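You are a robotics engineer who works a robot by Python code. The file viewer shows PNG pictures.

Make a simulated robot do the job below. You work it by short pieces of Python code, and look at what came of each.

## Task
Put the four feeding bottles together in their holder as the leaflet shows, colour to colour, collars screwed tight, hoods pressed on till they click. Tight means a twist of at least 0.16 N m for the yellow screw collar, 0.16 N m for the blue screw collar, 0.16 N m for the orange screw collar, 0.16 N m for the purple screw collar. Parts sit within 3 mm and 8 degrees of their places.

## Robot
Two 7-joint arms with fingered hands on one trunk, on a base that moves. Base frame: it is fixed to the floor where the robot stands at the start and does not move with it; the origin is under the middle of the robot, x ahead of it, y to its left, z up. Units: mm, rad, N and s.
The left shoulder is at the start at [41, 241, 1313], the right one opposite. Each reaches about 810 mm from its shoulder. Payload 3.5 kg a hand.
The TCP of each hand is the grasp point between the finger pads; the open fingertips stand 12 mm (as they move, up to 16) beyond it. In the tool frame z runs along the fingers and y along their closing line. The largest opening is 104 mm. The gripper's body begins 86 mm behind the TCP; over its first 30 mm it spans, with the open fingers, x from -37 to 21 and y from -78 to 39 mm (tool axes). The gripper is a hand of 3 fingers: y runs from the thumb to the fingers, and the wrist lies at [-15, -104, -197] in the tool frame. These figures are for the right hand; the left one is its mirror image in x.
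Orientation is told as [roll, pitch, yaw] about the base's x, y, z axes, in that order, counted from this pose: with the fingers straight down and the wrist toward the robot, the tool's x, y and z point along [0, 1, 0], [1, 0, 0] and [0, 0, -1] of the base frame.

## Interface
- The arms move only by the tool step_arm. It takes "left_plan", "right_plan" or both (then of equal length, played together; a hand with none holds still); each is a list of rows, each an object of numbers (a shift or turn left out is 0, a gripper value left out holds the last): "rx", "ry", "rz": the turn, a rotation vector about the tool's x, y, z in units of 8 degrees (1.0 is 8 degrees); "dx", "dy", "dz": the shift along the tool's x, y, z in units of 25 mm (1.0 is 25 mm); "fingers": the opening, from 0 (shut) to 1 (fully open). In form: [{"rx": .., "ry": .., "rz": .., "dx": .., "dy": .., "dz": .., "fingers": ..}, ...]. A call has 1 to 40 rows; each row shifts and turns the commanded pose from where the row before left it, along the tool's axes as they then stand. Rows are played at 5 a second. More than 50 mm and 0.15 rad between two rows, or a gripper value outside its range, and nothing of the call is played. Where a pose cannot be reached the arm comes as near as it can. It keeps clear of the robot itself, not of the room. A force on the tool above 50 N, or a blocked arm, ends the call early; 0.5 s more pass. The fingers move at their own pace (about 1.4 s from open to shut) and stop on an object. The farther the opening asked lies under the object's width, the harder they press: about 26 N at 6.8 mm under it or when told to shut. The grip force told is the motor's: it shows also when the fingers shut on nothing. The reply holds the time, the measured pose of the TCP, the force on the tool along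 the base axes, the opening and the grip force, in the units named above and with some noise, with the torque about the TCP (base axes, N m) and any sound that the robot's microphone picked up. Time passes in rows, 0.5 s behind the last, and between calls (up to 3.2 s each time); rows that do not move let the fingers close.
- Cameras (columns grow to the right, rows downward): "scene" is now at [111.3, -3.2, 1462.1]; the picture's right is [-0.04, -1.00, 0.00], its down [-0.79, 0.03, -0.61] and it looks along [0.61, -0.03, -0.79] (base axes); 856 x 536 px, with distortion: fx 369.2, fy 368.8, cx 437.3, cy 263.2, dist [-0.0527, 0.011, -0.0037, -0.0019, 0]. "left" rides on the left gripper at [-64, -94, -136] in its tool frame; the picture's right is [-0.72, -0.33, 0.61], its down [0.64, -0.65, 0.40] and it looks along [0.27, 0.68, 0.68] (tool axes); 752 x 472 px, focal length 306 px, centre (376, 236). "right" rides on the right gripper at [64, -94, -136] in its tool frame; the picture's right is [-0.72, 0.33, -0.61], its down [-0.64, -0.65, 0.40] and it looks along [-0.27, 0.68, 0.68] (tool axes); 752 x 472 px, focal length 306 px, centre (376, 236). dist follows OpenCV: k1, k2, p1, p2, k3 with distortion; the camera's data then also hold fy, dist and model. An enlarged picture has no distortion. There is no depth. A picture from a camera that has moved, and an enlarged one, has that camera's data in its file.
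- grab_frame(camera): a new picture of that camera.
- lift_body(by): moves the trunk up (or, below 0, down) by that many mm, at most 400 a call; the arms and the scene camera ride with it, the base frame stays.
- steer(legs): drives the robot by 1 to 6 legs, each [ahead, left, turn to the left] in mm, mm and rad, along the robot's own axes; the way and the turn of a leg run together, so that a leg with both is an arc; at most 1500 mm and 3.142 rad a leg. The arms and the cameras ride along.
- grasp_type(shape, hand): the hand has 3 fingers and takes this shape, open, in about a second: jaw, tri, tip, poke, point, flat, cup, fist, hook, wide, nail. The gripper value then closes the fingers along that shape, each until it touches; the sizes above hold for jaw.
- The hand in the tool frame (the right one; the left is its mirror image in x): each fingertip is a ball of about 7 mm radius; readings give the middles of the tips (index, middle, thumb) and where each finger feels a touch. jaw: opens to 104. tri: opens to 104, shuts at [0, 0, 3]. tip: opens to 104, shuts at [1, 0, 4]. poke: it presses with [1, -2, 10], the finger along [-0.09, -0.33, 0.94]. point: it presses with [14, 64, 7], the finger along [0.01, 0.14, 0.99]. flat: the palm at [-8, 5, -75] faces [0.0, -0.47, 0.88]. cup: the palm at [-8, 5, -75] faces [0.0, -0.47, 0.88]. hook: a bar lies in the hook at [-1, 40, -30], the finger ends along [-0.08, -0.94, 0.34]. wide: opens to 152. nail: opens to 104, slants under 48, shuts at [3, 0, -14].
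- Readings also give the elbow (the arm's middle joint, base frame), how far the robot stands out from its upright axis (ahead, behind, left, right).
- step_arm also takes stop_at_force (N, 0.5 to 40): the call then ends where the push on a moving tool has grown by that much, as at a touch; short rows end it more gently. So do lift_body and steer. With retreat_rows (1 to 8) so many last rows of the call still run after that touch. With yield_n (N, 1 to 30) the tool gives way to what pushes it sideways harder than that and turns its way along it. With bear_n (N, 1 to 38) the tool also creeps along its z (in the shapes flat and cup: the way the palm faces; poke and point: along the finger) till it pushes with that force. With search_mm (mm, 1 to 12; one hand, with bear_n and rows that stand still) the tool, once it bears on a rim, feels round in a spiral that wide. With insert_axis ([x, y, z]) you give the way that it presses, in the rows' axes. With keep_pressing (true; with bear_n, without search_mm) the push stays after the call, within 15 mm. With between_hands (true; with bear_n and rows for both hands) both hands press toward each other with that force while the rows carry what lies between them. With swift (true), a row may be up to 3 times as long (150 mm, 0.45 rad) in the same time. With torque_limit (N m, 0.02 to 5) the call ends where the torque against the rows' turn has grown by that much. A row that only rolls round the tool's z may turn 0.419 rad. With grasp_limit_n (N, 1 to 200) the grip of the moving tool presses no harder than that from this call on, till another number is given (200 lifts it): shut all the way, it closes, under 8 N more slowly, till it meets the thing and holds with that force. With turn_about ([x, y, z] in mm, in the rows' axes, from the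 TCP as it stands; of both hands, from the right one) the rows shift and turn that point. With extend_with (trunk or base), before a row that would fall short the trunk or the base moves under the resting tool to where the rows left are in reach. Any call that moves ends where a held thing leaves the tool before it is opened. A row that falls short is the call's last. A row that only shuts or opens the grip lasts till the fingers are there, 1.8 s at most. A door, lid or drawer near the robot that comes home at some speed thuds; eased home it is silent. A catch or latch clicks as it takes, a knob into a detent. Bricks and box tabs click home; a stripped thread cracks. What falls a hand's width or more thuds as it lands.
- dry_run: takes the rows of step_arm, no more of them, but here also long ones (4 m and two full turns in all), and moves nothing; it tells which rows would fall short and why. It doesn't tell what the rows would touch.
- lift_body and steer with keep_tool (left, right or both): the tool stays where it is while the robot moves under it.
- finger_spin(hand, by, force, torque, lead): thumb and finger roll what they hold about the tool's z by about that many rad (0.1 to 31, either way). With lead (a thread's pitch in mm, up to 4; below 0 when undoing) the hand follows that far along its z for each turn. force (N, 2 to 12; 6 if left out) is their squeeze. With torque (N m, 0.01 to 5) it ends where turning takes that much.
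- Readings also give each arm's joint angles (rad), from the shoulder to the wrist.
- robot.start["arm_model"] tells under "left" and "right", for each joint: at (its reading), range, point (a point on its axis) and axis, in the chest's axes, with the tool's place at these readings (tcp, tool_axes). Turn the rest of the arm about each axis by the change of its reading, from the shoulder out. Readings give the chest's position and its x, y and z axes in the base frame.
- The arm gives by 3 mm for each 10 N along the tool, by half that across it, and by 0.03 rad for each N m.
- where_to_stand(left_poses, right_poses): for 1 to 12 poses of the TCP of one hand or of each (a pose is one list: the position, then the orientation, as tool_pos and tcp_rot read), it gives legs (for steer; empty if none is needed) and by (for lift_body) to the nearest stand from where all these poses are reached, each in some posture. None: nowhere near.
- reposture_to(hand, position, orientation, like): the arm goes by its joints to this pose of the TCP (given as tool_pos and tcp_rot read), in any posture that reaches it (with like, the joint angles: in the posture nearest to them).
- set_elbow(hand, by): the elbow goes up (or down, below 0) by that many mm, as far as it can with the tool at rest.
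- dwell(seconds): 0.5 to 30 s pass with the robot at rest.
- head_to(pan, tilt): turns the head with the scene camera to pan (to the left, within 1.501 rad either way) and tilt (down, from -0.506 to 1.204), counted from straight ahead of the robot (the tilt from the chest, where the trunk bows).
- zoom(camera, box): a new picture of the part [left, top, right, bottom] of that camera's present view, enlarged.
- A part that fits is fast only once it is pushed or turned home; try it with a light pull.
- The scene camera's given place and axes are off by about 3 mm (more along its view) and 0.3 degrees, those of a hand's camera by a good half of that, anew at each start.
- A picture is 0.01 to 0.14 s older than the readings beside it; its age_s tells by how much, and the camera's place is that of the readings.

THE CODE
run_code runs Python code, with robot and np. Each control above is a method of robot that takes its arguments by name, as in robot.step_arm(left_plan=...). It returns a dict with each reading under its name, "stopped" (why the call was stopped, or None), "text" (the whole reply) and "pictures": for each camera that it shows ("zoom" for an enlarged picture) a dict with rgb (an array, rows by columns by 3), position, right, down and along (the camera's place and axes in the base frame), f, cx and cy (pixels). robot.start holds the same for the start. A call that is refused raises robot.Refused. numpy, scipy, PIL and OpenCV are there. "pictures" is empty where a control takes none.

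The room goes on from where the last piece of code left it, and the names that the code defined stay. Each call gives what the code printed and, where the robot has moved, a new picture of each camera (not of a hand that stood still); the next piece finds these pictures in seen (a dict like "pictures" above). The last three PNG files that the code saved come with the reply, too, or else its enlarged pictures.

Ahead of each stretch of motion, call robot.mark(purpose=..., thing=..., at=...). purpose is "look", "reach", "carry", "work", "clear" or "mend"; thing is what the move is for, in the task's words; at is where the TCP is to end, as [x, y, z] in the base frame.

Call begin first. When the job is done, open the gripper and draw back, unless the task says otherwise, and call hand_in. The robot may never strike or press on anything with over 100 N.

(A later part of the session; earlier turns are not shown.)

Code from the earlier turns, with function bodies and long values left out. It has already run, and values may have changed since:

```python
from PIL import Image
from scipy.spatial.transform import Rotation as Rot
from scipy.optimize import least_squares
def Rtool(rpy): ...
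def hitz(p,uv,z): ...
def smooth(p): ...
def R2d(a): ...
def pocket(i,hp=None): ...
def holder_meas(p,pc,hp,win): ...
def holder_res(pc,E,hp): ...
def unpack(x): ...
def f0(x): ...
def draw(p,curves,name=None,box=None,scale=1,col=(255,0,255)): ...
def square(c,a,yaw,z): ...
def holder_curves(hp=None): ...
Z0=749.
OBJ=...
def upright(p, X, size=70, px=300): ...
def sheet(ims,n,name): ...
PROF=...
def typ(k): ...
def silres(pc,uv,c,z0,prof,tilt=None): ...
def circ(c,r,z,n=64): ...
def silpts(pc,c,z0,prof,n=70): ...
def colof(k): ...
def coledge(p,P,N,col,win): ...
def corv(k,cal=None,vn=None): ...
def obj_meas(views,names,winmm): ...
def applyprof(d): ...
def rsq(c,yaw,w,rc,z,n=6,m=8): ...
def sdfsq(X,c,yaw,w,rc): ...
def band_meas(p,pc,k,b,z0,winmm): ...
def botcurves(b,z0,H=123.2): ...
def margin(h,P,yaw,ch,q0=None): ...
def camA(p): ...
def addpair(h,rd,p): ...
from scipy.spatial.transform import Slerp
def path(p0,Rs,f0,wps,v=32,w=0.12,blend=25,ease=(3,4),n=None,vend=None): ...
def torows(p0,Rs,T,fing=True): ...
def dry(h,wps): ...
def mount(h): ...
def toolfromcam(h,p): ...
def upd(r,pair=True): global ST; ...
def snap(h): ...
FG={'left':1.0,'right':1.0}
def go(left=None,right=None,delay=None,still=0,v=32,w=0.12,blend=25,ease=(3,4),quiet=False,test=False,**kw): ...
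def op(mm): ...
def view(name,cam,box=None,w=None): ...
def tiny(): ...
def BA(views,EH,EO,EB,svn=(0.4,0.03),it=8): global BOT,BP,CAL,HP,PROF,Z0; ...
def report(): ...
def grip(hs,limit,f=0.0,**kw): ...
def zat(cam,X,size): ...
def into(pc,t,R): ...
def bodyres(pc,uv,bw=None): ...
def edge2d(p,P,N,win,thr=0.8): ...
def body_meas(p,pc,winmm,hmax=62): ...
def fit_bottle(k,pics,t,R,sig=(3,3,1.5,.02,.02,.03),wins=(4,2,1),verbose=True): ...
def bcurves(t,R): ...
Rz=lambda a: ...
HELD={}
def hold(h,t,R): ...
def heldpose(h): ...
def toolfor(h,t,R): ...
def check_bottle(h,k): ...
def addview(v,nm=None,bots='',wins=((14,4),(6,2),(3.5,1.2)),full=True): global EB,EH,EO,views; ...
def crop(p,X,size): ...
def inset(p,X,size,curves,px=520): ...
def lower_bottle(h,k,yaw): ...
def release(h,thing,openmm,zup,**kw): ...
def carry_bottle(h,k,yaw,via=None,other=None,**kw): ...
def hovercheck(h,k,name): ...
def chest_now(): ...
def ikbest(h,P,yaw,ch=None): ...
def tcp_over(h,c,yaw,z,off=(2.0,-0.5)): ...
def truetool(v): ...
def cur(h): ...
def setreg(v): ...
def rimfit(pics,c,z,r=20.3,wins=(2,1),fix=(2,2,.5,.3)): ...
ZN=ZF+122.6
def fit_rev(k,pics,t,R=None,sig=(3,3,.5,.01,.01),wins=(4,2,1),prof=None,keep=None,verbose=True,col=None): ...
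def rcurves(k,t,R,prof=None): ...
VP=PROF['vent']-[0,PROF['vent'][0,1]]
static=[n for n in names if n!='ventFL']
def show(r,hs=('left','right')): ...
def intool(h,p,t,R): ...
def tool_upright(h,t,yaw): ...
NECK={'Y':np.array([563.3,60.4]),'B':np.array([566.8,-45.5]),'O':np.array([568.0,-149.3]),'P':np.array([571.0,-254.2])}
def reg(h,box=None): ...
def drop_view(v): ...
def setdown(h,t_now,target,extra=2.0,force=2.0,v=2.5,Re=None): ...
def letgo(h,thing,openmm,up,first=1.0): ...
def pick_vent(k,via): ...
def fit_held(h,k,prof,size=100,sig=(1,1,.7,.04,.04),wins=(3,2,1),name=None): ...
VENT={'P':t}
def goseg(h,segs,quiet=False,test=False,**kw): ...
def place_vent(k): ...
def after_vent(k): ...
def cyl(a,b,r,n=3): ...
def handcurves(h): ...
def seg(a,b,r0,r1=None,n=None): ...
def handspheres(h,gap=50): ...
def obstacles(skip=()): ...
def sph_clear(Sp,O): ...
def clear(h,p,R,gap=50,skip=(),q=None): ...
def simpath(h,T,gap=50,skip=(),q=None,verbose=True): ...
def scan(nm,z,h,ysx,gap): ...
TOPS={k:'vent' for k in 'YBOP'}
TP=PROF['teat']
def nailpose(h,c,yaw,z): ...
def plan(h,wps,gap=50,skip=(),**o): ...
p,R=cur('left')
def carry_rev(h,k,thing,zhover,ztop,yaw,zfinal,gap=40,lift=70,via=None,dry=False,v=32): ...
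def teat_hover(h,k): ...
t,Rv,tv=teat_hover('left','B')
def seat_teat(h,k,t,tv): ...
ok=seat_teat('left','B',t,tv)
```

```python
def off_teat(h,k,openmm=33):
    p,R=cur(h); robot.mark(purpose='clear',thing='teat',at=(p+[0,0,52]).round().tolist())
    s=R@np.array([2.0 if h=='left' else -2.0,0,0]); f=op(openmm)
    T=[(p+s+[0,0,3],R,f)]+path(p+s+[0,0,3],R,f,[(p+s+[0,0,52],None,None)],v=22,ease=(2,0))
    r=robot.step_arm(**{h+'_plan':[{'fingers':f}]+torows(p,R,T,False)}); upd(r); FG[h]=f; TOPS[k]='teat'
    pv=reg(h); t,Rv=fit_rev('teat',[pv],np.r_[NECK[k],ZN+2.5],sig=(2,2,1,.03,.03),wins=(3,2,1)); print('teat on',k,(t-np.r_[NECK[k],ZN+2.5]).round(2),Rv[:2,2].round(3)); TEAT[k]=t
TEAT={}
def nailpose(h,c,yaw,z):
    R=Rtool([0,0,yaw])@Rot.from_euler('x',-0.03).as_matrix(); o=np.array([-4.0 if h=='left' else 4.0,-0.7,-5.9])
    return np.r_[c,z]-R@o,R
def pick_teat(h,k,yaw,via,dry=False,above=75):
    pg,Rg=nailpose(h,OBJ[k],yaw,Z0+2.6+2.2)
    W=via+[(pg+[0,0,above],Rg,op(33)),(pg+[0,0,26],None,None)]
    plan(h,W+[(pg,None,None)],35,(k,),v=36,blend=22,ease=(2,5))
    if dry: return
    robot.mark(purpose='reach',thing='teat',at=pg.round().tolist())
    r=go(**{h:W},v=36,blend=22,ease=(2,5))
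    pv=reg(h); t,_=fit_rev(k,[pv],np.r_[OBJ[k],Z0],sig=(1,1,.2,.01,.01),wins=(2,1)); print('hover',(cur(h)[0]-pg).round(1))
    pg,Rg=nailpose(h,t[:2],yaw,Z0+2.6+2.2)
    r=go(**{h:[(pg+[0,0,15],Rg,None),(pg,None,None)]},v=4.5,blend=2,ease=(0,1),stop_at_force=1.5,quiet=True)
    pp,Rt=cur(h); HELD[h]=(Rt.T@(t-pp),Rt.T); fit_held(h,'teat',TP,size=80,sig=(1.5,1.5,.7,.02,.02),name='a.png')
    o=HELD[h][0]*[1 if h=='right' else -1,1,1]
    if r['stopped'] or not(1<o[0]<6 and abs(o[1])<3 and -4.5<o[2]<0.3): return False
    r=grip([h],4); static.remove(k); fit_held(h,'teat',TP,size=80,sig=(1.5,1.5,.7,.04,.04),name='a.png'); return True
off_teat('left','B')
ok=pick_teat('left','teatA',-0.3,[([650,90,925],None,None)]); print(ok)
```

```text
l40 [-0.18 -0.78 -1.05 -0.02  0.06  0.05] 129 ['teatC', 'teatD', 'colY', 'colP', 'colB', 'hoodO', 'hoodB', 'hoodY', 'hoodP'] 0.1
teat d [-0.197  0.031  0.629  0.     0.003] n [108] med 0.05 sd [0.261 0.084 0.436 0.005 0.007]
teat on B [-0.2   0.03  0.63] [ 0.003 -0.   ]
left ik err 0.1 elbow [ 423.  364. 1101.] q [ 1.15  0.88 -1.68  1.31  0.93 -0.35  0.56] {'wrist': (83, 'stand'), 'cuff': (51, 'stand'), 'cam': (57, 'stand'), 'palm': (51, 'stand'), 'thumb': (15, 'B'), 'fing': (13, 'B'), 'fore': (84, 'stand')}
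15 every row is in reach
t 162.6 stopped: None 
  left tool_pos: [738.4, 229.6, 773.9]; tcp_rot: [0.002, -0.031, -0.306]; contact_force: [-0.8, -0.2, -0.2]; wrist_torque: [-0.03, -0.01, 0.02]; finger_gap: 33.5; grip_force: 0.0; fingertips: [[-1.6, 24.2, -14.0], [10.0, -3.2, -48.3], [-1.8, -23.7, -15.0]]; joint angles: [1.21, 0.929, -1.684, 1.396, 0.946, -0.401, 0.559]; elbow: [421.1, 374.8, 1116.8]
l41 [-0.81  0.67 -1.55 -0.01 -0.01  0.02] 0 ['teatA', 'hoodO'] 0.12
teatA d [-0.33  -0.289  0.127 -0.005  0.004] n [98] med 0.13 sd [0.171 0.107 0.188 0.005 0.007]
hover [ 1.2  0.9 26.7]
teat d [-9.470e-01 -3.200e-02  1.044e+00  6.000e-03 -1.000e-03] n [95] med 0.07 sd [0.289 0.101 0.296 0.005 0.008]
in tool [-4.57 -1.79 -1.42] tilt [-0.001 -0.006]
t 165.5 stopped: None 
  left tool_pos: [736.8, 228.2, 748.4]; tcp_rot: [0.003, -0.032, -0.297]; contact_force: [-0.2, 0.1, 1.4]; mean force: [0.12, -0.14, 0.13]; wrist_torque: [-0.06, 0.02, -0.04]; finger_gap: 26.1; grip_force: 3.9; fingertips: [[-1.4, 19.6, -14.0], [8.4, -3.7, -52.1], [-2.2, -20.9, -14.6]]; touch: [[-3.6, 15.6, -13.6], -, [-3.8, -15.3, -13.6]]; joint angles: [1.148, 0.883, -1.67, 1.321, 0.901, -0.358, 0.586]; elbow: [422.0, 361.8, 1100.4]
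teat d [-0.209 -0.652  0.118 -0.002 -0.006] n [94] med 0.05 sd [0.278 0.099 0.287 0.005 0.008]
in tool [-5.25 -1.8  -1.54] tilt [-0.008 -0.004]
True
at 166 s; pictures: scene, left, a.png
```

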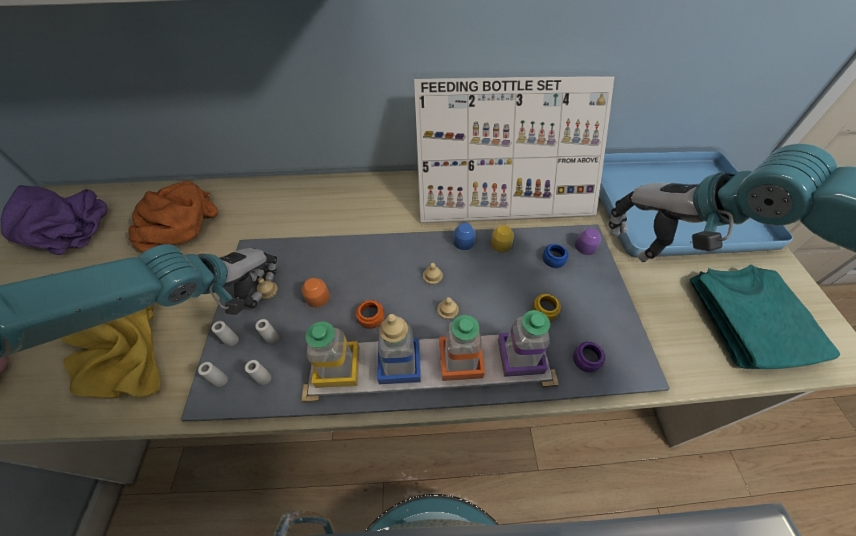

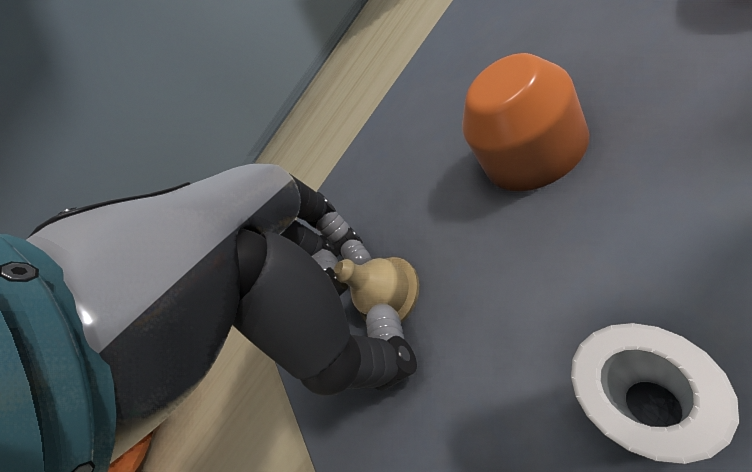

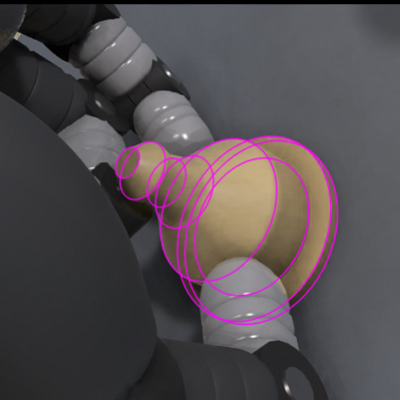

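```python
def teat_to(h,k,yaw,check=True,**kw):
    if check:
        robot.mark(purpose='carry',thing='teat',at=[*NECK[k].round(),round(ZN)])
        o0=HELD[h][0].copy(); p,R=cur(h); r=go(**{h:[(p+[0,0,4],None,None)]},v=4,ease=(0,0),still=3,quiet=True)
        fit_held(h,'teat',TP,size=80,sig=(1.5,1.5,1,.04,.04),name='a.png')
        if r['stopped'] or np.linalg.norm(HELD[h][0]-o0)>1.0: return False
    r=carry_rev(h,k,'teat',ZN+19,ZN+48,yaw,ZN+2.5,**kw)
    if r['stopped']: return False
    t,Rv,tv=teat_hover(h,k)
    if np.linalg.norm((t-tv)[:2])>3.5 or np.linalg.norm(Rv[:2,2])>.05: return False
    return seat_teat(h,k,t,tv)
ok=teat_to('left','Y',-0.5); print(ok)
```

```text
teat d [ 0.216 -0.025  0.046  0.015 -0.003] n [95] med 0.04 sd [0.285 0.099 0.303 0.005 0.008]
in tool [-5.22 -1.58 -1.58] tilt [-0.01  -0.019]
left ik err 0.1 elbow [ 400.  398. 1140.] q [ 1.27  1.05 -1.61  2.39  0.55 -1.04  1.07] {'wrist': (96, 'stand'), 'cuff': (63, 'stand'), 'cam': (70, 'stand'), 'palm': (61, 'stand'), 'thumb': (45, 'stand'), 'fing': (61, 'B'), 'fore': (97, 'stand')}
16 every row is in reach
part clears 14 Y
t 170.1 stopped: None 
  left tool_pos: [567.4, 63.7, 900.3]; tcp_rot: [-0.02, -0.026, -0.494]; contact_force: [-0.5, -1.2, 0.6]; wrist_torque: [0.01, -0.01, -0.02]; finger_gap: 25.8; grip_force: 4.1; fingertips: [[-1.4, 19.6, -14.0], [8.6, -3.0, -54.4], [-2.4, -21.1, -16.5]]; touch: [[-3.0, 14.6, -12.9], -, [-3.2, -16.0, -13.9]]; joint angles: [1.271, 1.044, -1.616, 2.388, 0.559, -1.049, 1.073]; elbow: [400.0, 395.6, 1139.2]
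teat d [-0.078 -0.406 -0.358 -0.003  0.009] n [83] med 0.06 sd [0.281 0.128 0.34  0.006 0.01 ]
in tool [-5.6  -1.46 -1.21] tilt [0.015 0.003]
l42 [ 0.28 -0.07 -0.87  0.06 -0.06  0.05] 124 ['teatC', 'colO', 'colB', 'hoodB', 'hoodY'] 0.1
vent d [ 0.186 -0.024  0.002 -0.    -0.   ] n [54] med 0.03 sd [0.12  0.116 0.1   0.005 0.005]
vent [563.6  60.4 883. ] teat-vent [-0.22 -0.92 18.88] tilt [0.014 0.003]
t 172.1 stopped: stopped in row 6 (left hand): the force on the tool changed by as much as was asked; the commanded pose now lies on the row's line, as far along as the tool got 
  left tool_pos: [567.7, 64.6, 885.3]; tcp_rot: [-0.02, -0.026, -0.494]; contact_force: [0.2, -0.4, 0.6]; wrist_torque: [-0.02, 0.01, 0.03]; finger_gap: 25.9; grip_force: 4.0; fingertips: [[-1.4, 19.6, -14.0], [8.6, -3.0, -54.4], [-2.4, -21.1, -16.5]]; touch: [[-2.8, 14.8, -12.8], -, [-4.6, -14.7, -13.1]]; joint angles: [1.229, 1.037, -1.627, 2.354, 0.506, -1.019, 1.079]; elbow: [400.8, 395.7, 1132.2]
moved [  0.19   0.75 -16.48] wanted [  0.22   0.92 -16.38]
teat d [ 0.198 -0.016  0.096  0.003 -0.008] n [82] med 0.06 sd [0.288 0.132 0.364 0.006 0.01 ]
in tool [-5.52 -1.28 -1.31] tilt [0.005 0.001]
l43 [-1.29 -0.26 -0.19 -0.09 -0.05  0.04] 126 ['teatC', 'colO', 'colB', 'hoodB', 'hoodY'] 0.1
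seated off [ 0.73  0.38 -0.14] [ 0.005 -0.   ]
True
at 172 s; pictures: scene, left, a.png
```

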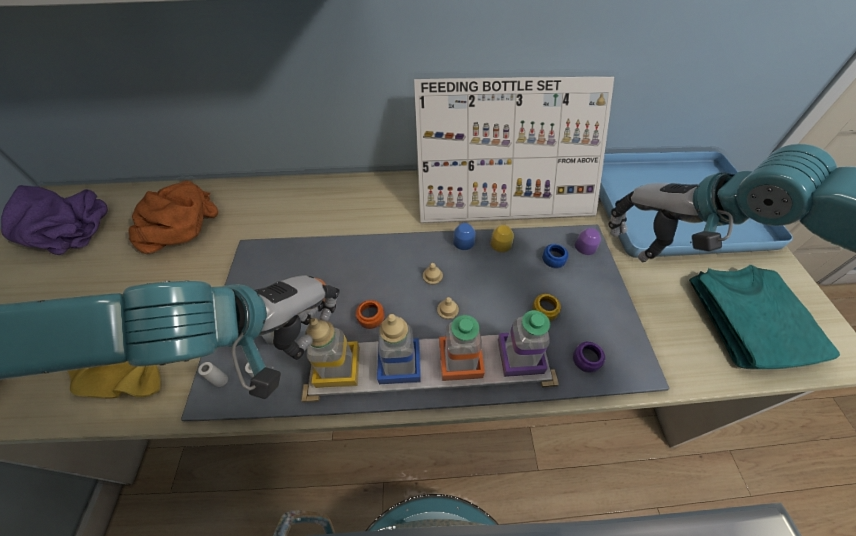

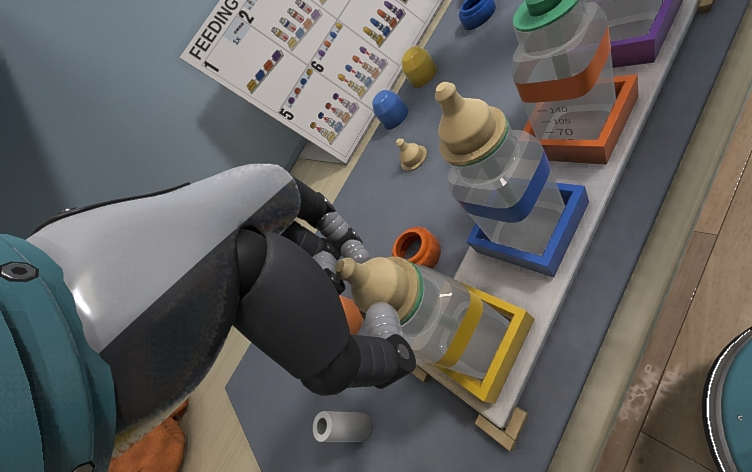

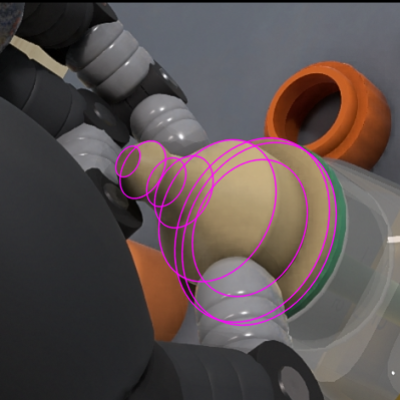

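```python
off_teat('left','Y')
for y in (1.7,1.8,1.9):
    pick_teat('right','teatD',y,[([700,-260,900],1.3,None)],dry=True,above=90)
tiny()
```

```text
l44 [-0.57  0.34 -1.22 -0.05 -0.01 -0.05] 130 ['teatC', 'colO', 'colY', 'colB', 'hoodB', 'hoodY'] 0.1
teat d [ 0.854  0.176  0.62   0.    -0.001] n [105] med 0.04 sd [0.259 0.091 0.438 0.005 0.007]
teat on Y [0.85 0.18 0.62] [-0.001 -0.   ]
right ik err 0.3 elbow [ 494. -379. 1054.] q [ 1.12  0.25 -1.46  0.88  1.87 -0.95 -1.39] {'wrist': (83, 'P'), 'cuff': (81, 'P'), 'cam': (16, 'P'), 'palm': (56, 'teatC'), 'thumb': (60, 'teatC'), 'fing': (40, 'teatC'), 'fore': (59, 'P')}
18 every row is in reach
right ik err 0.3 elbow [ 498. -362. 1056.] q [ 1.13  0.2  -1.45  0.77  1.91 -1.03 -1.52] {'wrist': (93, 'P'), 'cuff': (87, 'O'), 'cam': (26, 'P'), 'palm': (57, 'teatC'), 'thumb': (57, 'teatC'), 'fing': (43, 'teatC'), 'fore': (62, 'P')}
18 every row is in reach
right ik err 0.3 elbow [ 502. -342. 1059.] q [ 1.15  0.13 -1.44  0.64  1.93 -1.13 -1.66] {'wrist': (103, 'P'), 'cuff': (91, 'O'), 'cam': (36, 'P'), 'palm': (58, 'teatC'), 'thumb': (55, 'teatC'), 'fing': (45, 'teatC'), 'fore': (64, 'P')}
19 every row is in reach
at 174 s; pictures: scene, left, t.png
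```

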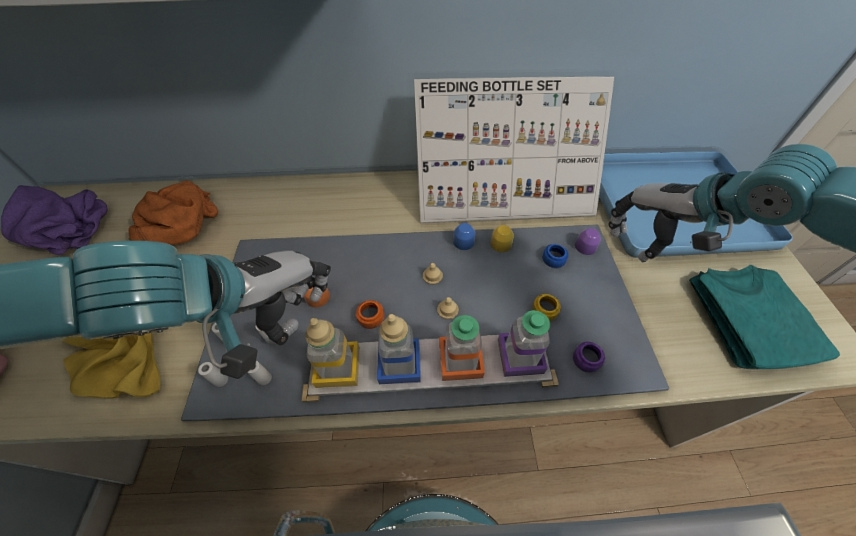

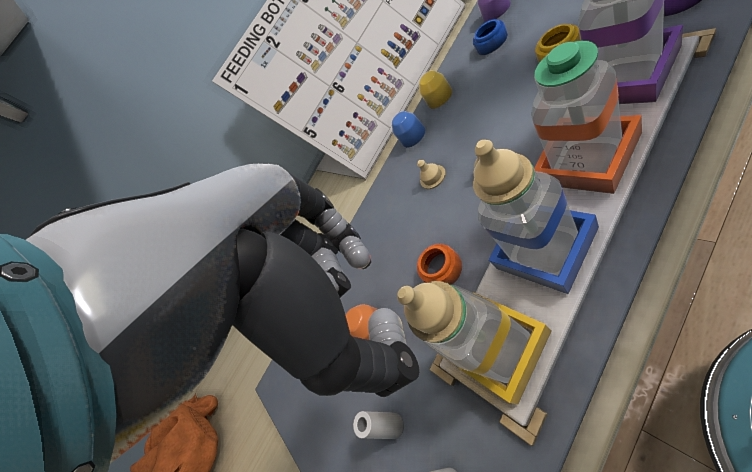

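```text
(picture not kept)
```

```python
robot.mark(purpose='reach',thing='teat',at=[*OBJ['teatD'].round(),748])
r=robot.grasp_type(shape='nail',hand='right'); upd(r); FG['right']=1.0
ok=pick_teat('right','teatD',1.8,[([700,-260,900],1.3,op(45))],above=90); print(ok)
```

```text
right ik err 0.3 elbow [ 498. -363. 1056.] q [ 1.13  0.2  -1.45  0.77  1.91 -1.03 -1.52] {'wrist': (93, 'P'), 'cuff': (87, 'O'), 'cam': (26, 'P'), 'palm': (57, 'teatC'), 'thumb': (57, 'teatC'), 'fing': (43, 'teatC'), 'fore': (62, 'P')}
18 every row is in reach
t 179.3 stopped: None 
  right tool_pos: [681.5, -131.4, 774.5]; tcp_rot: [0.0, -0.028, 1.799]; contact_force: [-0.8, -0.2, -1.4]; wrist_torque: [-0.02, 0.01, 0.0]; finger_gap: 33.4; grip_force: 0.1; fingertips: [[2.0, 24.8, -13.8], [-9.1, -3.7, -46.9], [2.3, -24.4, -15.5]]; joint angles: [1.157, 0.257, -1.424, 0.913, 1.854, -1.047, -1.412]; elbow: [501.7, -380.7, 1062.4]
r45 [-1.04 -1.33  1.02 -0.04 -0.1  -0.07] 80 ['teatD', 'colO'] 0.15
teatD d [-0.332 -0.388  0.124 -0.005  0.004] n [93] med 0.13 sd [0.118 0.163 0.19  0.007 0.006]
hover [-0.1  2.4 26.7]
teat d [-2.520e-01 -1.135e+00  7.840e-01  1.000e-03  5.000e-03] n [80] med 0.05 sd [0.114 0.29  0.313 0.008 0.007]
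in tool [ 4.2  -1.3  -2.58] tilt [ 0.005 -0.001]
t 182.2 stopped: None 
  right tool_pos: [680.0, -133.1, 747.1]; tcp_rot: [0.004, -0.031, 1.799]; contact_force: [-0.2, -0.1, -0.6]; mean force: [-0.17, 0.24, 0.16]; wrist_torque: [-0.01, -0.02, 0.01]; finger_gap: 25.9; grip_force: 3.2; fingertips: [[2.4, 20.5, -14.2], [-9.0, -2.7, -51.8], [2.2, -20.9, -15.0]]; touch: [[3.4, 14.5, -12.9], -, [2.5, -14.5, -13.4]]; joint angles: [1.114, 0.201, -1.401, 0.777, 1.864, -1.056, -1.515]; elbow: [498.9, -363.6, 1050.6]
teat d [ 0.091 -1.091  0.188  0.004 -0.008] n [76] med 0.05 sd [0.116 0.297 0.322 0.008 0.009]
in tool [ 4.36 -2.37 -2.8 ] tilt [-0.003 -0.004]
True
at 182 s; pictures: scene, right, a.png
```

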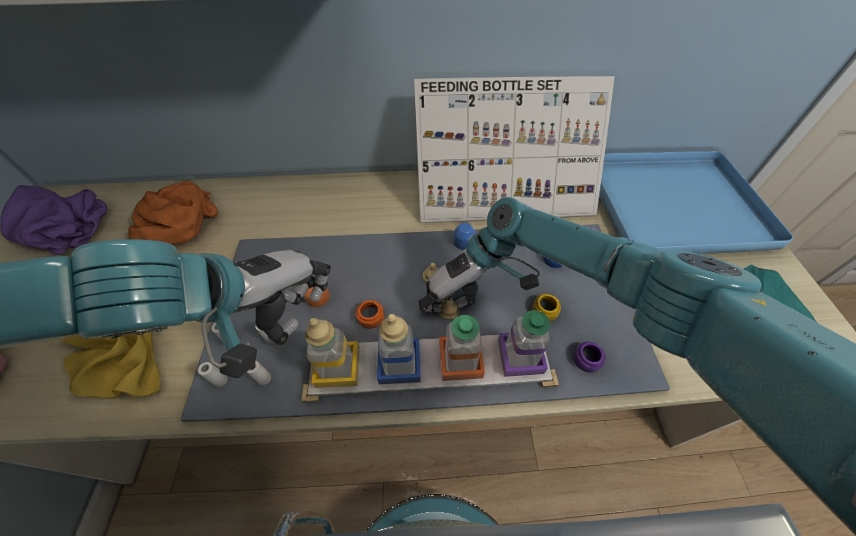

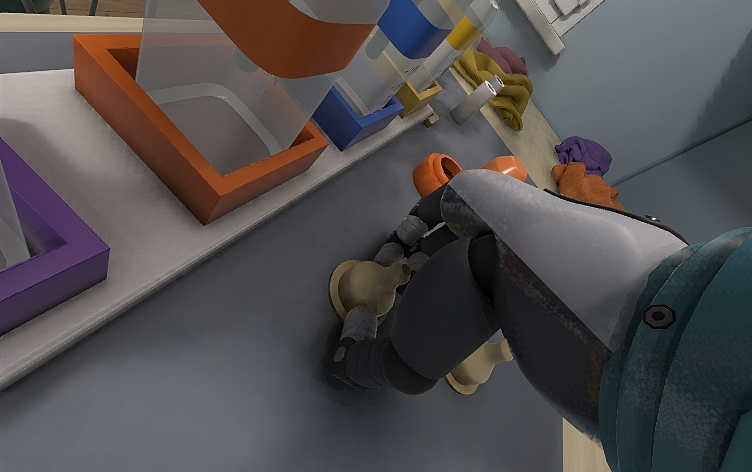

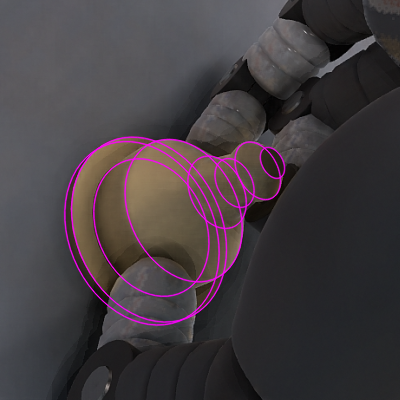

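```python
def fitscale(k,pv,t,prof,wins=(2,1)):
    x=np.zeros(3); z2=np.zeros(2)
    for wm in wins:
        pc=into(pv,t+[x[0],x[1],0],np.eye(3)); P,N=silpts(pc,z2,0,prof*(1+x[2]),120); d=(np.array([0,0,prof[:,1].mean()])-pc['position'])@pc['along']
        uv,ok=coledge(pv,P,N,colof(k),max(3,wm*pc['f']/d)); E=uv[ok]
        s=least_squares(lambda x:silres(into(pv,t+[x[0],x[1],0],np.eye(3)),E,z2,0,prof*(1+x[2]))/.25,x,loss='cauchy',x_scale=[1,1,.01]); x=s.x
    return x.round(4),round(np.median(abs(s.fun))*.25,3)
for v,k in (('l37','teatB'),('l41','teatA'),('r45','teatD'),('r3','teatD'),('l3','teatB')): print(v,fitscale(k,corv(v),np.r_[OBJ[k],Z0],TP))
for v,k in (('l40','B'),('l44','Y')): print(v,fitscale('teat',corv(v),np.r_[NECK[k],ZN+2.5],TP))
for v,k in (('l41','hoodO'),('r5','colY'),('r4','colO'),('l7','colP'),('l44','colO')): print(v,k,fitscale(k,corv(v),np.r_[OBJ[k],Z0],PROF[typ(k)]))
carry_rev('right','O','teat',ZN+19,ZN+48,1.0,ZN+2.5,dry=True,lift=150,via=[([650,-139,ZN+46],None,None)]); tiny()
```

```text
l37 (array([-0.0647,  0.1114,  0.0136]), np.float64(0.058))
l41 (array([-0.1698, -0.0963,  0.0084]), np.float64(0.068))
r45 (array([-0.1211, -0.1843,  0.0095]), np.float64(0.058))
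r3 (array([-0.1115, -0.035 ,  0.0092]), np.float64(0.029))
l3 (array([-0.0244,  0.0356,  0.0054]), np.float64(0.064))
l40 (array([0.2313, 0.0556, 0.0048]), np.float64(0.059))
l44 (array([1.2356, 0.1798, 0.004 ]), np.float64(0.046))
l41 hoodO (array([0.0511, 0.0958, 0.0001]), np.float64(0.042))
r5 colY (array([ 0.1342,  0.1124, -0.002 ]), np.float64(0.083))
r4 colO (array([0.0533, 0.0155, 0.0003]), np.float64(0.053))
l7 colP (array([-0.1039,  0.145 ,  0.0011]), np.float64(0.051))
l44 colO (array([ 0.0155, -0.0497, -0.0007]), np.float64(0.059))
right ik err 0.2 elbow [ 457. -521. 1120.] q [ 1.29  0.78 -1.56  2.18  0.86 -0.9   0.53] {'wrist': (97, 'P'), 'cuff': (89, 'P'), 'cam': (29, 'P'), 'palm': (62, 'teatC'), 'thumb': (46, 'P'), 'fing': (44, 'teatC'), 'fore': (67, 'P')}
16 every row is in reach
part clears 14 O
at 182 s; pictures: scene, t.png
```

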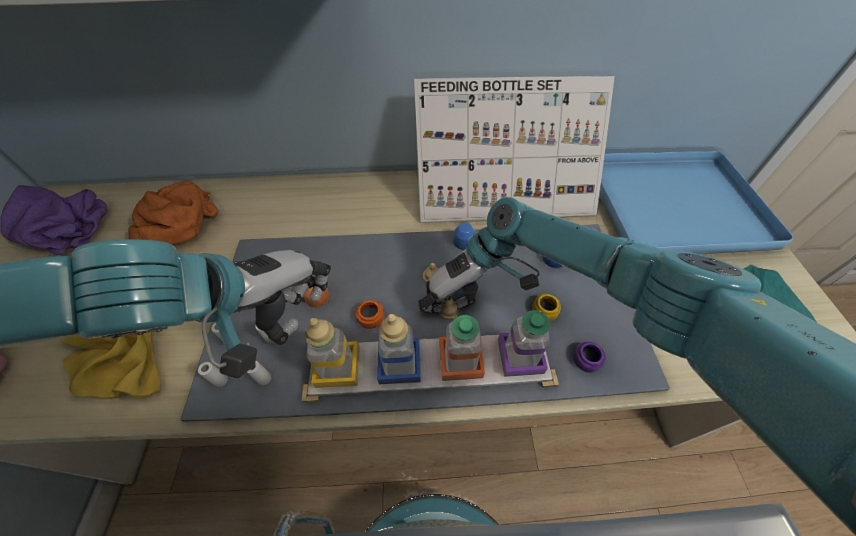

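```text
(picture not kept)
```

```python
PROF['teat']=PROF['teat']*1.008; TP=PROF['teat']
fit_held('right','teat',TP,size=80,sig=(1.5,1.5,1,.04,.04))
ok=teat_to('right','O',1.0,check=False,lift=150,via=[([650,-139,ZN+46],None,None)]); print(ok)
```

```text
teat d [ 0.222  0.659 -0.78   0.001  0.001] n [78] med 0.06 sd [0.124 0.327 0.347 0.009 0.009]
in tool [ 3.98 -1.81 -2.01] tilt [-0.001 -0.005]
right ik err 0.2 elbow [ 458. -521. 1121.] q [ 1.29  0.78 -1.56  2.18  0.86 -0.91  0.54] {'wrist': (97, 'P'), 'cuff': (89, 'P'), 'cam': (29, 'P'), 'palm': (62, 'teatC'), 'thumb': (46, 'P'), 'fing': (43, 'teatC'), 'fore': (67, 'P')}
16 every row is in reach
part clears 14 O
t 185.8 stopped: None 
  right tool_pos: [572.4, -151.8, 899.7]; tcp_rot: [0.007, -0.033, 1.0]; contact_force: [-0.5, 0.5, -0.5]; wrist_torque: [0.02, 0.01, 0.04]; finger_gap: 26.1; grip_force: 3.6; fingertips: [[2.4, 20.5, -14.2], [-9.2, -4.0, -54.2], [2.2, -20.9, -15.0]]; touch: [[2.0, 15.3, -13.3], -, [1.7, -14.6, -14.1]]; joint angles: [1.297, 0.778, -1.58, 2.185, 0.85, -0.894, 0.548]; elbow: [455.8, -521.6, 1123.5]
teat d [ 0.302  0.001 -0.473 -0.012 -0.005] n [69] med 0.06 sd [0.266 0.183 0.366 0.006 0.009]
in tool [ 3.73 -1.66 -1.53] tilt [-0.008  0.01 ]
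r46 [-1.01 -0.97  1.32  0.04 -0.02 -0.07] 110 ['colO', 'hoodO'] 0.1
vent d [-0.364 -0.307 -0.004  0.    -0.   ] n [49] med 0.05 sd [0.117 0.139 0.1   0.005 0.005]
vent [ 567.1 -149.5  883. ] teat-vent [ 0.32 -0.16 18.49] tilt [-0.009  0.01 ]
t 187.4 stopped: None 
  right tool_pos: [571.9, -150.5, 883.2]; tcp_rot: [0.007, -0.033, 1.0]; contact_force: [-0.5, -0.5, -0.2]; wrist_torque: [0.02, 0.0, 0.0]; finger_gap: 26.1; grip_force: 4.3; fingertips: [[2.4, 20.5, -14.2], [-9.2, -4.0, -54.2], [2.2, -20.9, -15.0]]; touch: [[2.4, 14.7, -12.4], -, [1.3, -14.6, -13.9]]; joint angles: [1.258, 0.773, -1.592, 2.161, 0.808, -0.867, 0.545]; elbow: [458.6, -520.0, 1115.5]
moved [  0.06  -0.66 -16.31] wanted [ -0.32   0.16 -15.99]
teat d [ 0.045  0.159 -0.133  0.006  0.009] n [69] med 0.06 sd [0.33  0.211 0.4   0.006 0.012]
in tool [ 3.77 -1.5  -1.39] tilt [-0.001  0.003]
r47 [-0.97 -1.05  0.73 -0.05 -0.06  0.  ] 96 ['colO', 'hoodO'] 0.09
seated off [-0.59  0.23 -0.75] [0.    0.003]
True
at 187 s; pictures: scene, right, a.png
```

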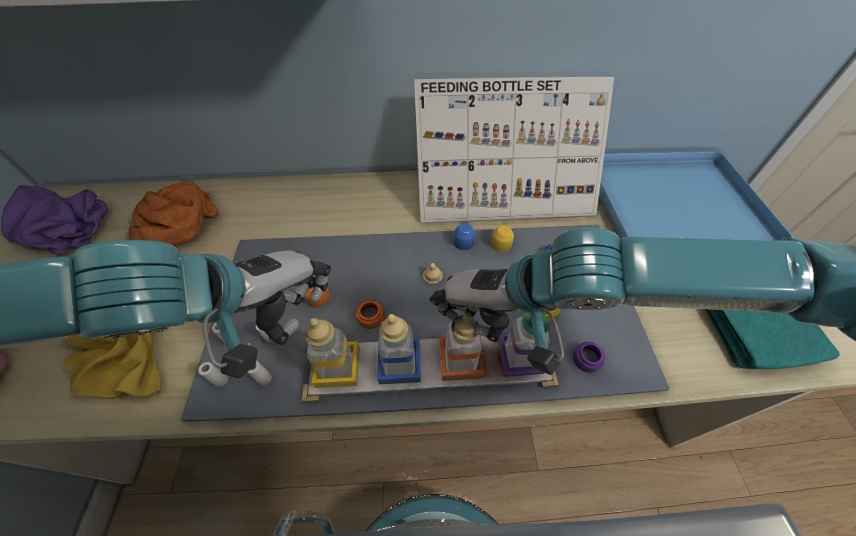

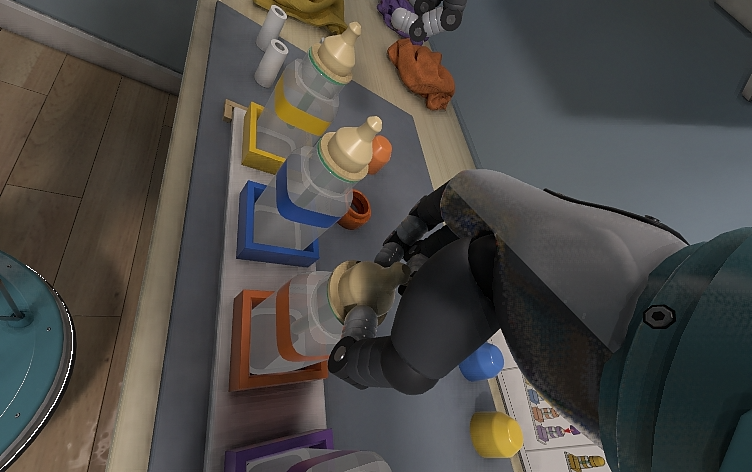

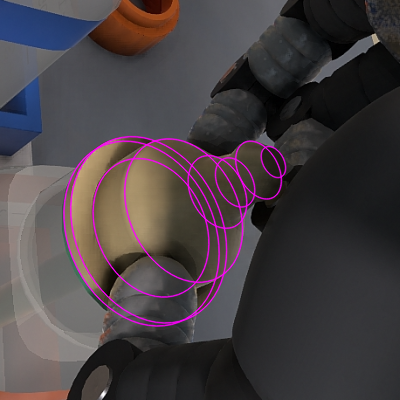

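```python
off_teat('right','O')
for y in (.6,1.0,1.3):
    pick_teat('right','teatC',y,[([690,-122,925],None,None)],dry=True,above=90)
tiny()
```

```text
r48 [ 0.18 -0.62  0.16 -0.1   0.11 -0.09] 121 ['teatC', 'colO', 'hoodO', 'hoodY'] 0.1
teat d [-1.196e+00  9.700e-02 -7.360e-01  2.000e-03 -1.000e-03] n [113] med 0.04 sd [0.234 0.131 0.404 0.006 0.007]
teat on O [-1.2   0.1  -0.74] [-0.001 -0.002]
right ik err 0.1 elbow [ 500. -367. 1058.] q [ 1.15  0.22 -1.61  1.03  0.82 -0.56  0.54] {'wrist': (58, 'O'), 'cuff': (77, 'O'), 'cam': (31, 'O'), 'palm': (68, 'hoodB'), 'thumb': (5, 'O'), 'fing': (19, 'O'), 'fore': (46, 'P')}
13 every row is in reach
right ik err 0.1 elbow [ 502. -350. 1058.] q [ 1.15  0.16 -1.51  0.79  1.56 -0.56 -0.57] {'wrist': (91, 'P'), 'cuff': (105, 'hoodB'), 'cam': (36, 'O'), 'palm': (70, 'O'), 'thumb': (5, 'O'), 'fing': (19, 'O'), 'fore': (58, 'P')}
13 every row is in reach
right ik err 0.8 elbow [ 504. -272. 1072.] q [ 1.17 -0.1  -1.32  0.2   1.91 -0.86 -1.4 ] {'wrist': (118, 'P'), 'cuff': (90, 'hoodB'), 'cam': (63, 'O'), 'palm': (70, 'O'), 'thumb': (5, 'O'), 'fing': (19, 'O'), 'fore': (72, 'P')}
13 right hand would fall short: row 13 (row 13: the arm is stretched; short by 4.0 mm and 0.0 rad; the last pose is in reach with the trunk moved by -100.0 mm; with extend_with the robot looks for a place from which the rows are in reach)
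at 190 s; pictures: scene, right, t.png
```

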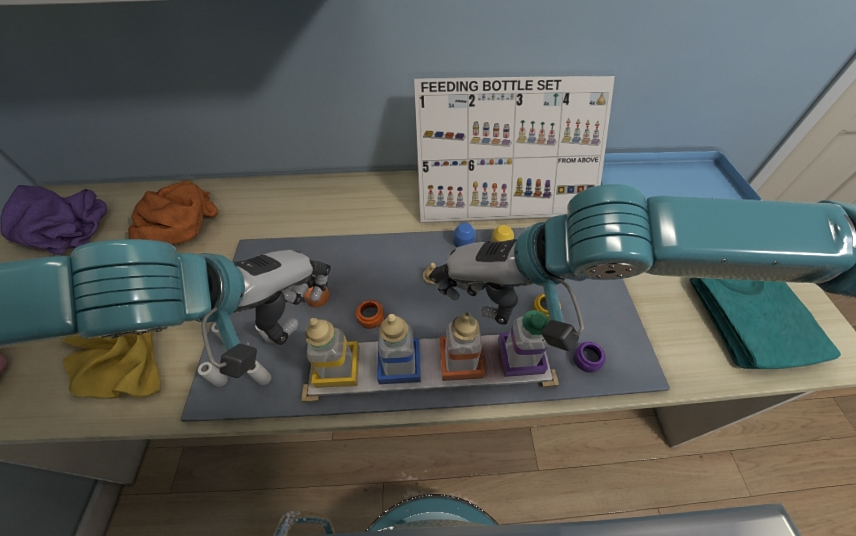

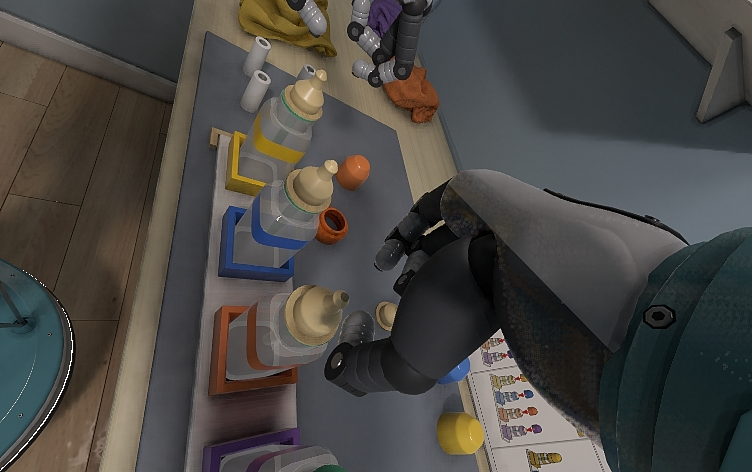

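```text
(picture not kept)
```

```python
ok=pick_teat('right','teatC',0.9,[([690,-122,930],None,None)],above=90); print(ok)
if ok:
    ok=teat_to('right','P',0.7,check=HELD['right'][0][2]>-1.0,lift=110); print(ok)
```

```text
right ik err 0.3 elbow [ 502. -359. 1060.] q [ 1.16  0.19 -1.57  0.87  1.4  -0.51 -0.28] {'wrist': (83, 'P'), 'cuff': (99, 'O'), 'cam': (31, 'O'), 'palm': (71, 'O'), 'thumb': (5, 'O'), 'fing': (19, 'O'), 'fore': (56, 'P')}
13 every row is in reach
t 192.4 stopped: None 
  right tool_pos: [761.6, -110.3, 773.6]; tcp_rot: [0.003, -0.032, 0.903]; contact_force: [-0.1, 0.3, 0.2]; wrist_torque: [0.01, -0.02, 0.01]; finger_gap: 32.0; grip_force: 0.1; fingertips: [[1.9, 22.8, -14.2], [-8.8, -3.8, -47.7], [1.9, -23.7, -15.2]]; joint angles: [1.201, 0.234, -1.569, 0.972, 1.353, -0.546, -0.187]; elbow: [503.0, -371.0, 1076.6]
r49 [ 0.73 -0.78  0.19  0.07  0.04 -0.01] 0 ['teatC', 'colO', 'hoodO'] 0.08
teatC d [-0.094 -0.005  0.053 -0.     0.001] n [92] med 0.06 sd [0.159 0.109 0.187 0.005 0.006]
hover [-0.1  0.1 26.1]
teat d [ 0.009 -0.666 -0.227 -0.    -0.   ] n [74] med 0.04 sd [0.304 0.155 0.358 0.006 0.009]
in tool [ 3.99 -1.99 -0.91] tilt [-0.  0.]
t 195.4 stopped: None 
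  right tool_pos: [762.8, -108.9, 747.3]; tcp_rot: [0.001, -0.029, 0.894]; contact_force: [0.8, 0.2, 0.1]; mean force: [0.1, -0.1, 0.18]; wrist_torque: [0.02, 0.01, 0.0]; finger_gap: 26.3; grip_force: 3.6; fingertips: [[2.6, 19.8, -14.3], [-9.3, -3.5, -52.1], [1.8, -21.2, -15.3]]; touch: [[4.4, 14.9, -13.4], -, [4.3, -14.8, -12.1]]; joint angles: [1.15, 0.18, -1.546, 0.853, 1.395, -0.511, -0.288]; elbow: [503.7, -356.8, 1059.1]
teat d [-0.093  0.98   0.363  0.009 -0.006] n [77] med 0.05 sd [0.287 0.152 0.344 0.006 0.009]
in tool [ 4.68 -1.27 -1.25] tilt [-0.006 -0.008]
True
right ik err 0.2 elbow [ 387. -588. 1150.] q [ 1.27  1.11 -1.58  2.31  0.75 -0.87  0.72] {'wrist': (91, 'O'), 'cuff': (103, 'O'), 'cam': (35, 'O'), 'palm': (75, 'hoodB'), 'thumb': (70, 'O'), 'fing': (58, 'O'), 'fore': (86, 'O')}
16 every row is in reach
part clears 14 P
t 199.0 stopped: None 
  right tool_pos: [572.8, -255.8, 901.0]; tcp_rot: [-0.002, -0.016, 0.702]; contact_force: [-0.3, -0.2, 0.7]; wrist_torque: [-0.01, -0.03, 0.0]; finger_gap: 25.8; grip_force: 3.8; fingertips: [[2.0, 20.3, -13.0], [-9.1, -3.8, -54.4], [1.8, -21.2, -15.3]]; touch: [[3.5, 14.5, -13.0], -, [3.1, -14.8, -12.2]]; joint angles: [1.272, 1.108, -1.581, 2.32, 0.745, -0.88, 0.723]; elbow: [387.9, -585.1, 1152.7]
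teat d [ 0.166  0.108 -0.023 -0.01  -0.006] n [63] med 0.04 sd [0.382 0.178 0.513 0.006 0.016]
in tool [ 4.65 -1.08 -1.22] tilt [-0.003  0.015]
r50 [-0.94 -0.77  0.2  -0.    0.1   0.04] 115 ['colO', 'colY', 'hoodO'] 0.09
vent d [-0.243 -0.38  -0.004  0.    -0.   ] n [47] med 0.05 sd [0.125 0.132 0.1   0.005 0.005]
vent [ 570.4 -254.7  883. ] teat-vent [-0.68  0.62 19.05] tilt [-0.005  0.015]
t 201.4 stopped: stopped in row 7 (right hand): the force on the tool changed by as much as was asked; the commanded pose now lies on the row's line, as far along as the tool got 
  right tool_pos: [574.7, -257.2, 884.0]; tcp_rot: [-0.004, -0.016, 0.702]; contact_force: [-1.0, 0.4, 0.8]; wrist_torque: [0.03, -0.05, 0.0]; finger_gap: 25.8; grip_force: 4.1; fingertips: [[2.0, 20.3, -13.0], [-9.1, -3.8, -54.4], [1.8, -21.2, -15.3]]; touch: [[4.2, 14.9, -12.8], -, [4.2, -15.0, -12.3]]; joint angles: [1.229, 1.094, -1.592, 2.286, 0.693, -0.85, 0.728]; elbow: [387.6, -584.2, 1140.8]
moved [  0.6   -0.8  -17.19] wanted [  0.68  -0.62 -16.55]
teat d [0.028 0.21  0.039 0.012 0.003] n [69] med 0.06 sd [0.333 0.174 0.485 0.006 0.014]
in tool [ 4.79 -0.92 -1.26] tilt [-0.002  0.004]
r51 [ 0.01 -1.02  0.8   0.07  0.01 -0.05] 115 ['colO', 'colY', 'hoodO'] 0.08
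seated off [ 0.18  0.8  -0.95] [-0.003  0.004]
True
at 201 s; pictures: scene, right, a.png
```

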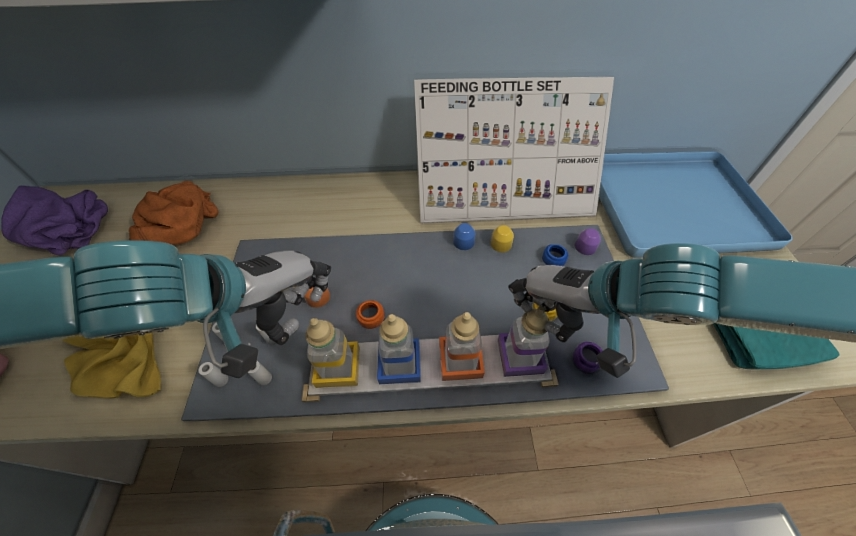

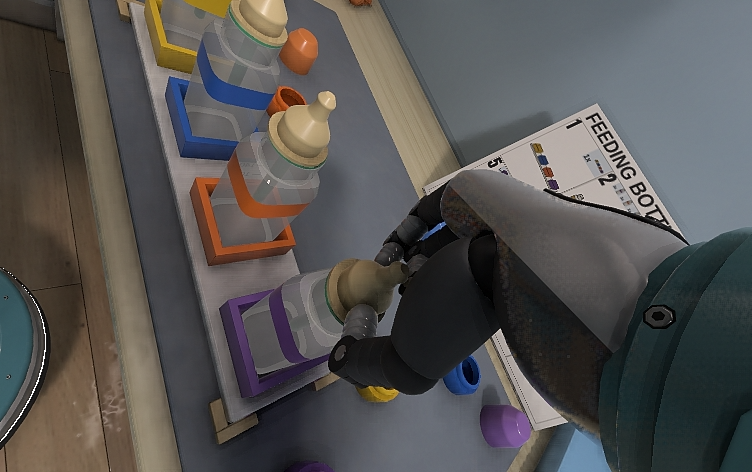

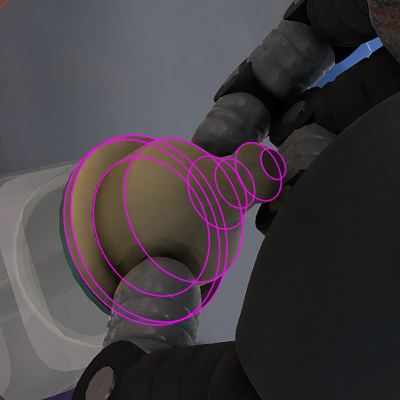

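```python
off_teat('right','P')
pv=reg('scene'); ims=[]
for k in 'YBOP':
    t,Rv=fit_rev('teat',[pv],np.r_[NECK[k],ZN+2.5],sig=(2,2,.3,.02,.02),wins=(2,1),verbose=False); print(k,t.round(1),(t[:2]-NECK[k]).round(1),Rv[:2,2].round(3))
    ims.append(upright(pv,np.r_[NECK[k],ZN+8],80,300)['rgb'])
sheet(ims,4,'a.png')
def sweep(h,P,y0,y1):
    p,R=cur(h); T=path(p,R,1,[(np.array(P)+[0,0,55],y0,None)],v=150,w=.45,ease=(0,0))+[(np.array(P,float),Rtool([0,0,y]),1) for y in np.arange(y0,y1,-.2)]
    n0=len(T)-len(np.arange(y0,y1,-.2))
    print(h,np.round(P),'first sweep row',n0+1,robot.dry_run(**{h+'_plan':torows(p,R,T,False)})['text'].split('\n')[0][:330])
sweep('right',[*NECK['P'],888],2.8,-.9); sweep('right',[*NECK['B'],888],2.4,-.9); sweep('left',[*NECK['O'],888],0.2,-3.3)
```

```text
r52 [-1.66 -1.02  1.54  0.02 -0.05 -0.02] 124 ['colO', 'colY', 'colB', 'hoodO'] 0.08
teat d [ 0.031  0.457 -0.714 -0.001 -0.003] n [105] med 0.05 sd [0.261 0.091 0.446 0.005 0.007]
teat on P [ 0.03  0.46 -0.71] [-0.003  0.001]
s53 [ 0.23  0.09  0.02  0.01 -0.01  0.01] 142 ['colO', 'colY', 'colP', 'hoodO', 'hoodB', 'hoodY'] 0.08
Y [564.8  60.2 885.5] [ 1.4 -0.2] [-0.    -0.002]
B [567.1 -45.3 885.4] [ 0.7 -0.1] [-0.003 -0.002]
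O [ 566.  -148.6  885.4] [-1.5  0.5] [-0.001 -0.001]
P [ 570.7 -253.5  885.5] [-0.   0.8] [ 0.01 -0.  ]
right [ 571. -254.  888.] first sweep row 6 every row is in reach
right [566. -45. 888.] first sweep row 5 every row is in reach
left [ 567. -149.  888.] first sweep row 3 every row is in reach
at 204 s; pictures: scene, right, a.png
```

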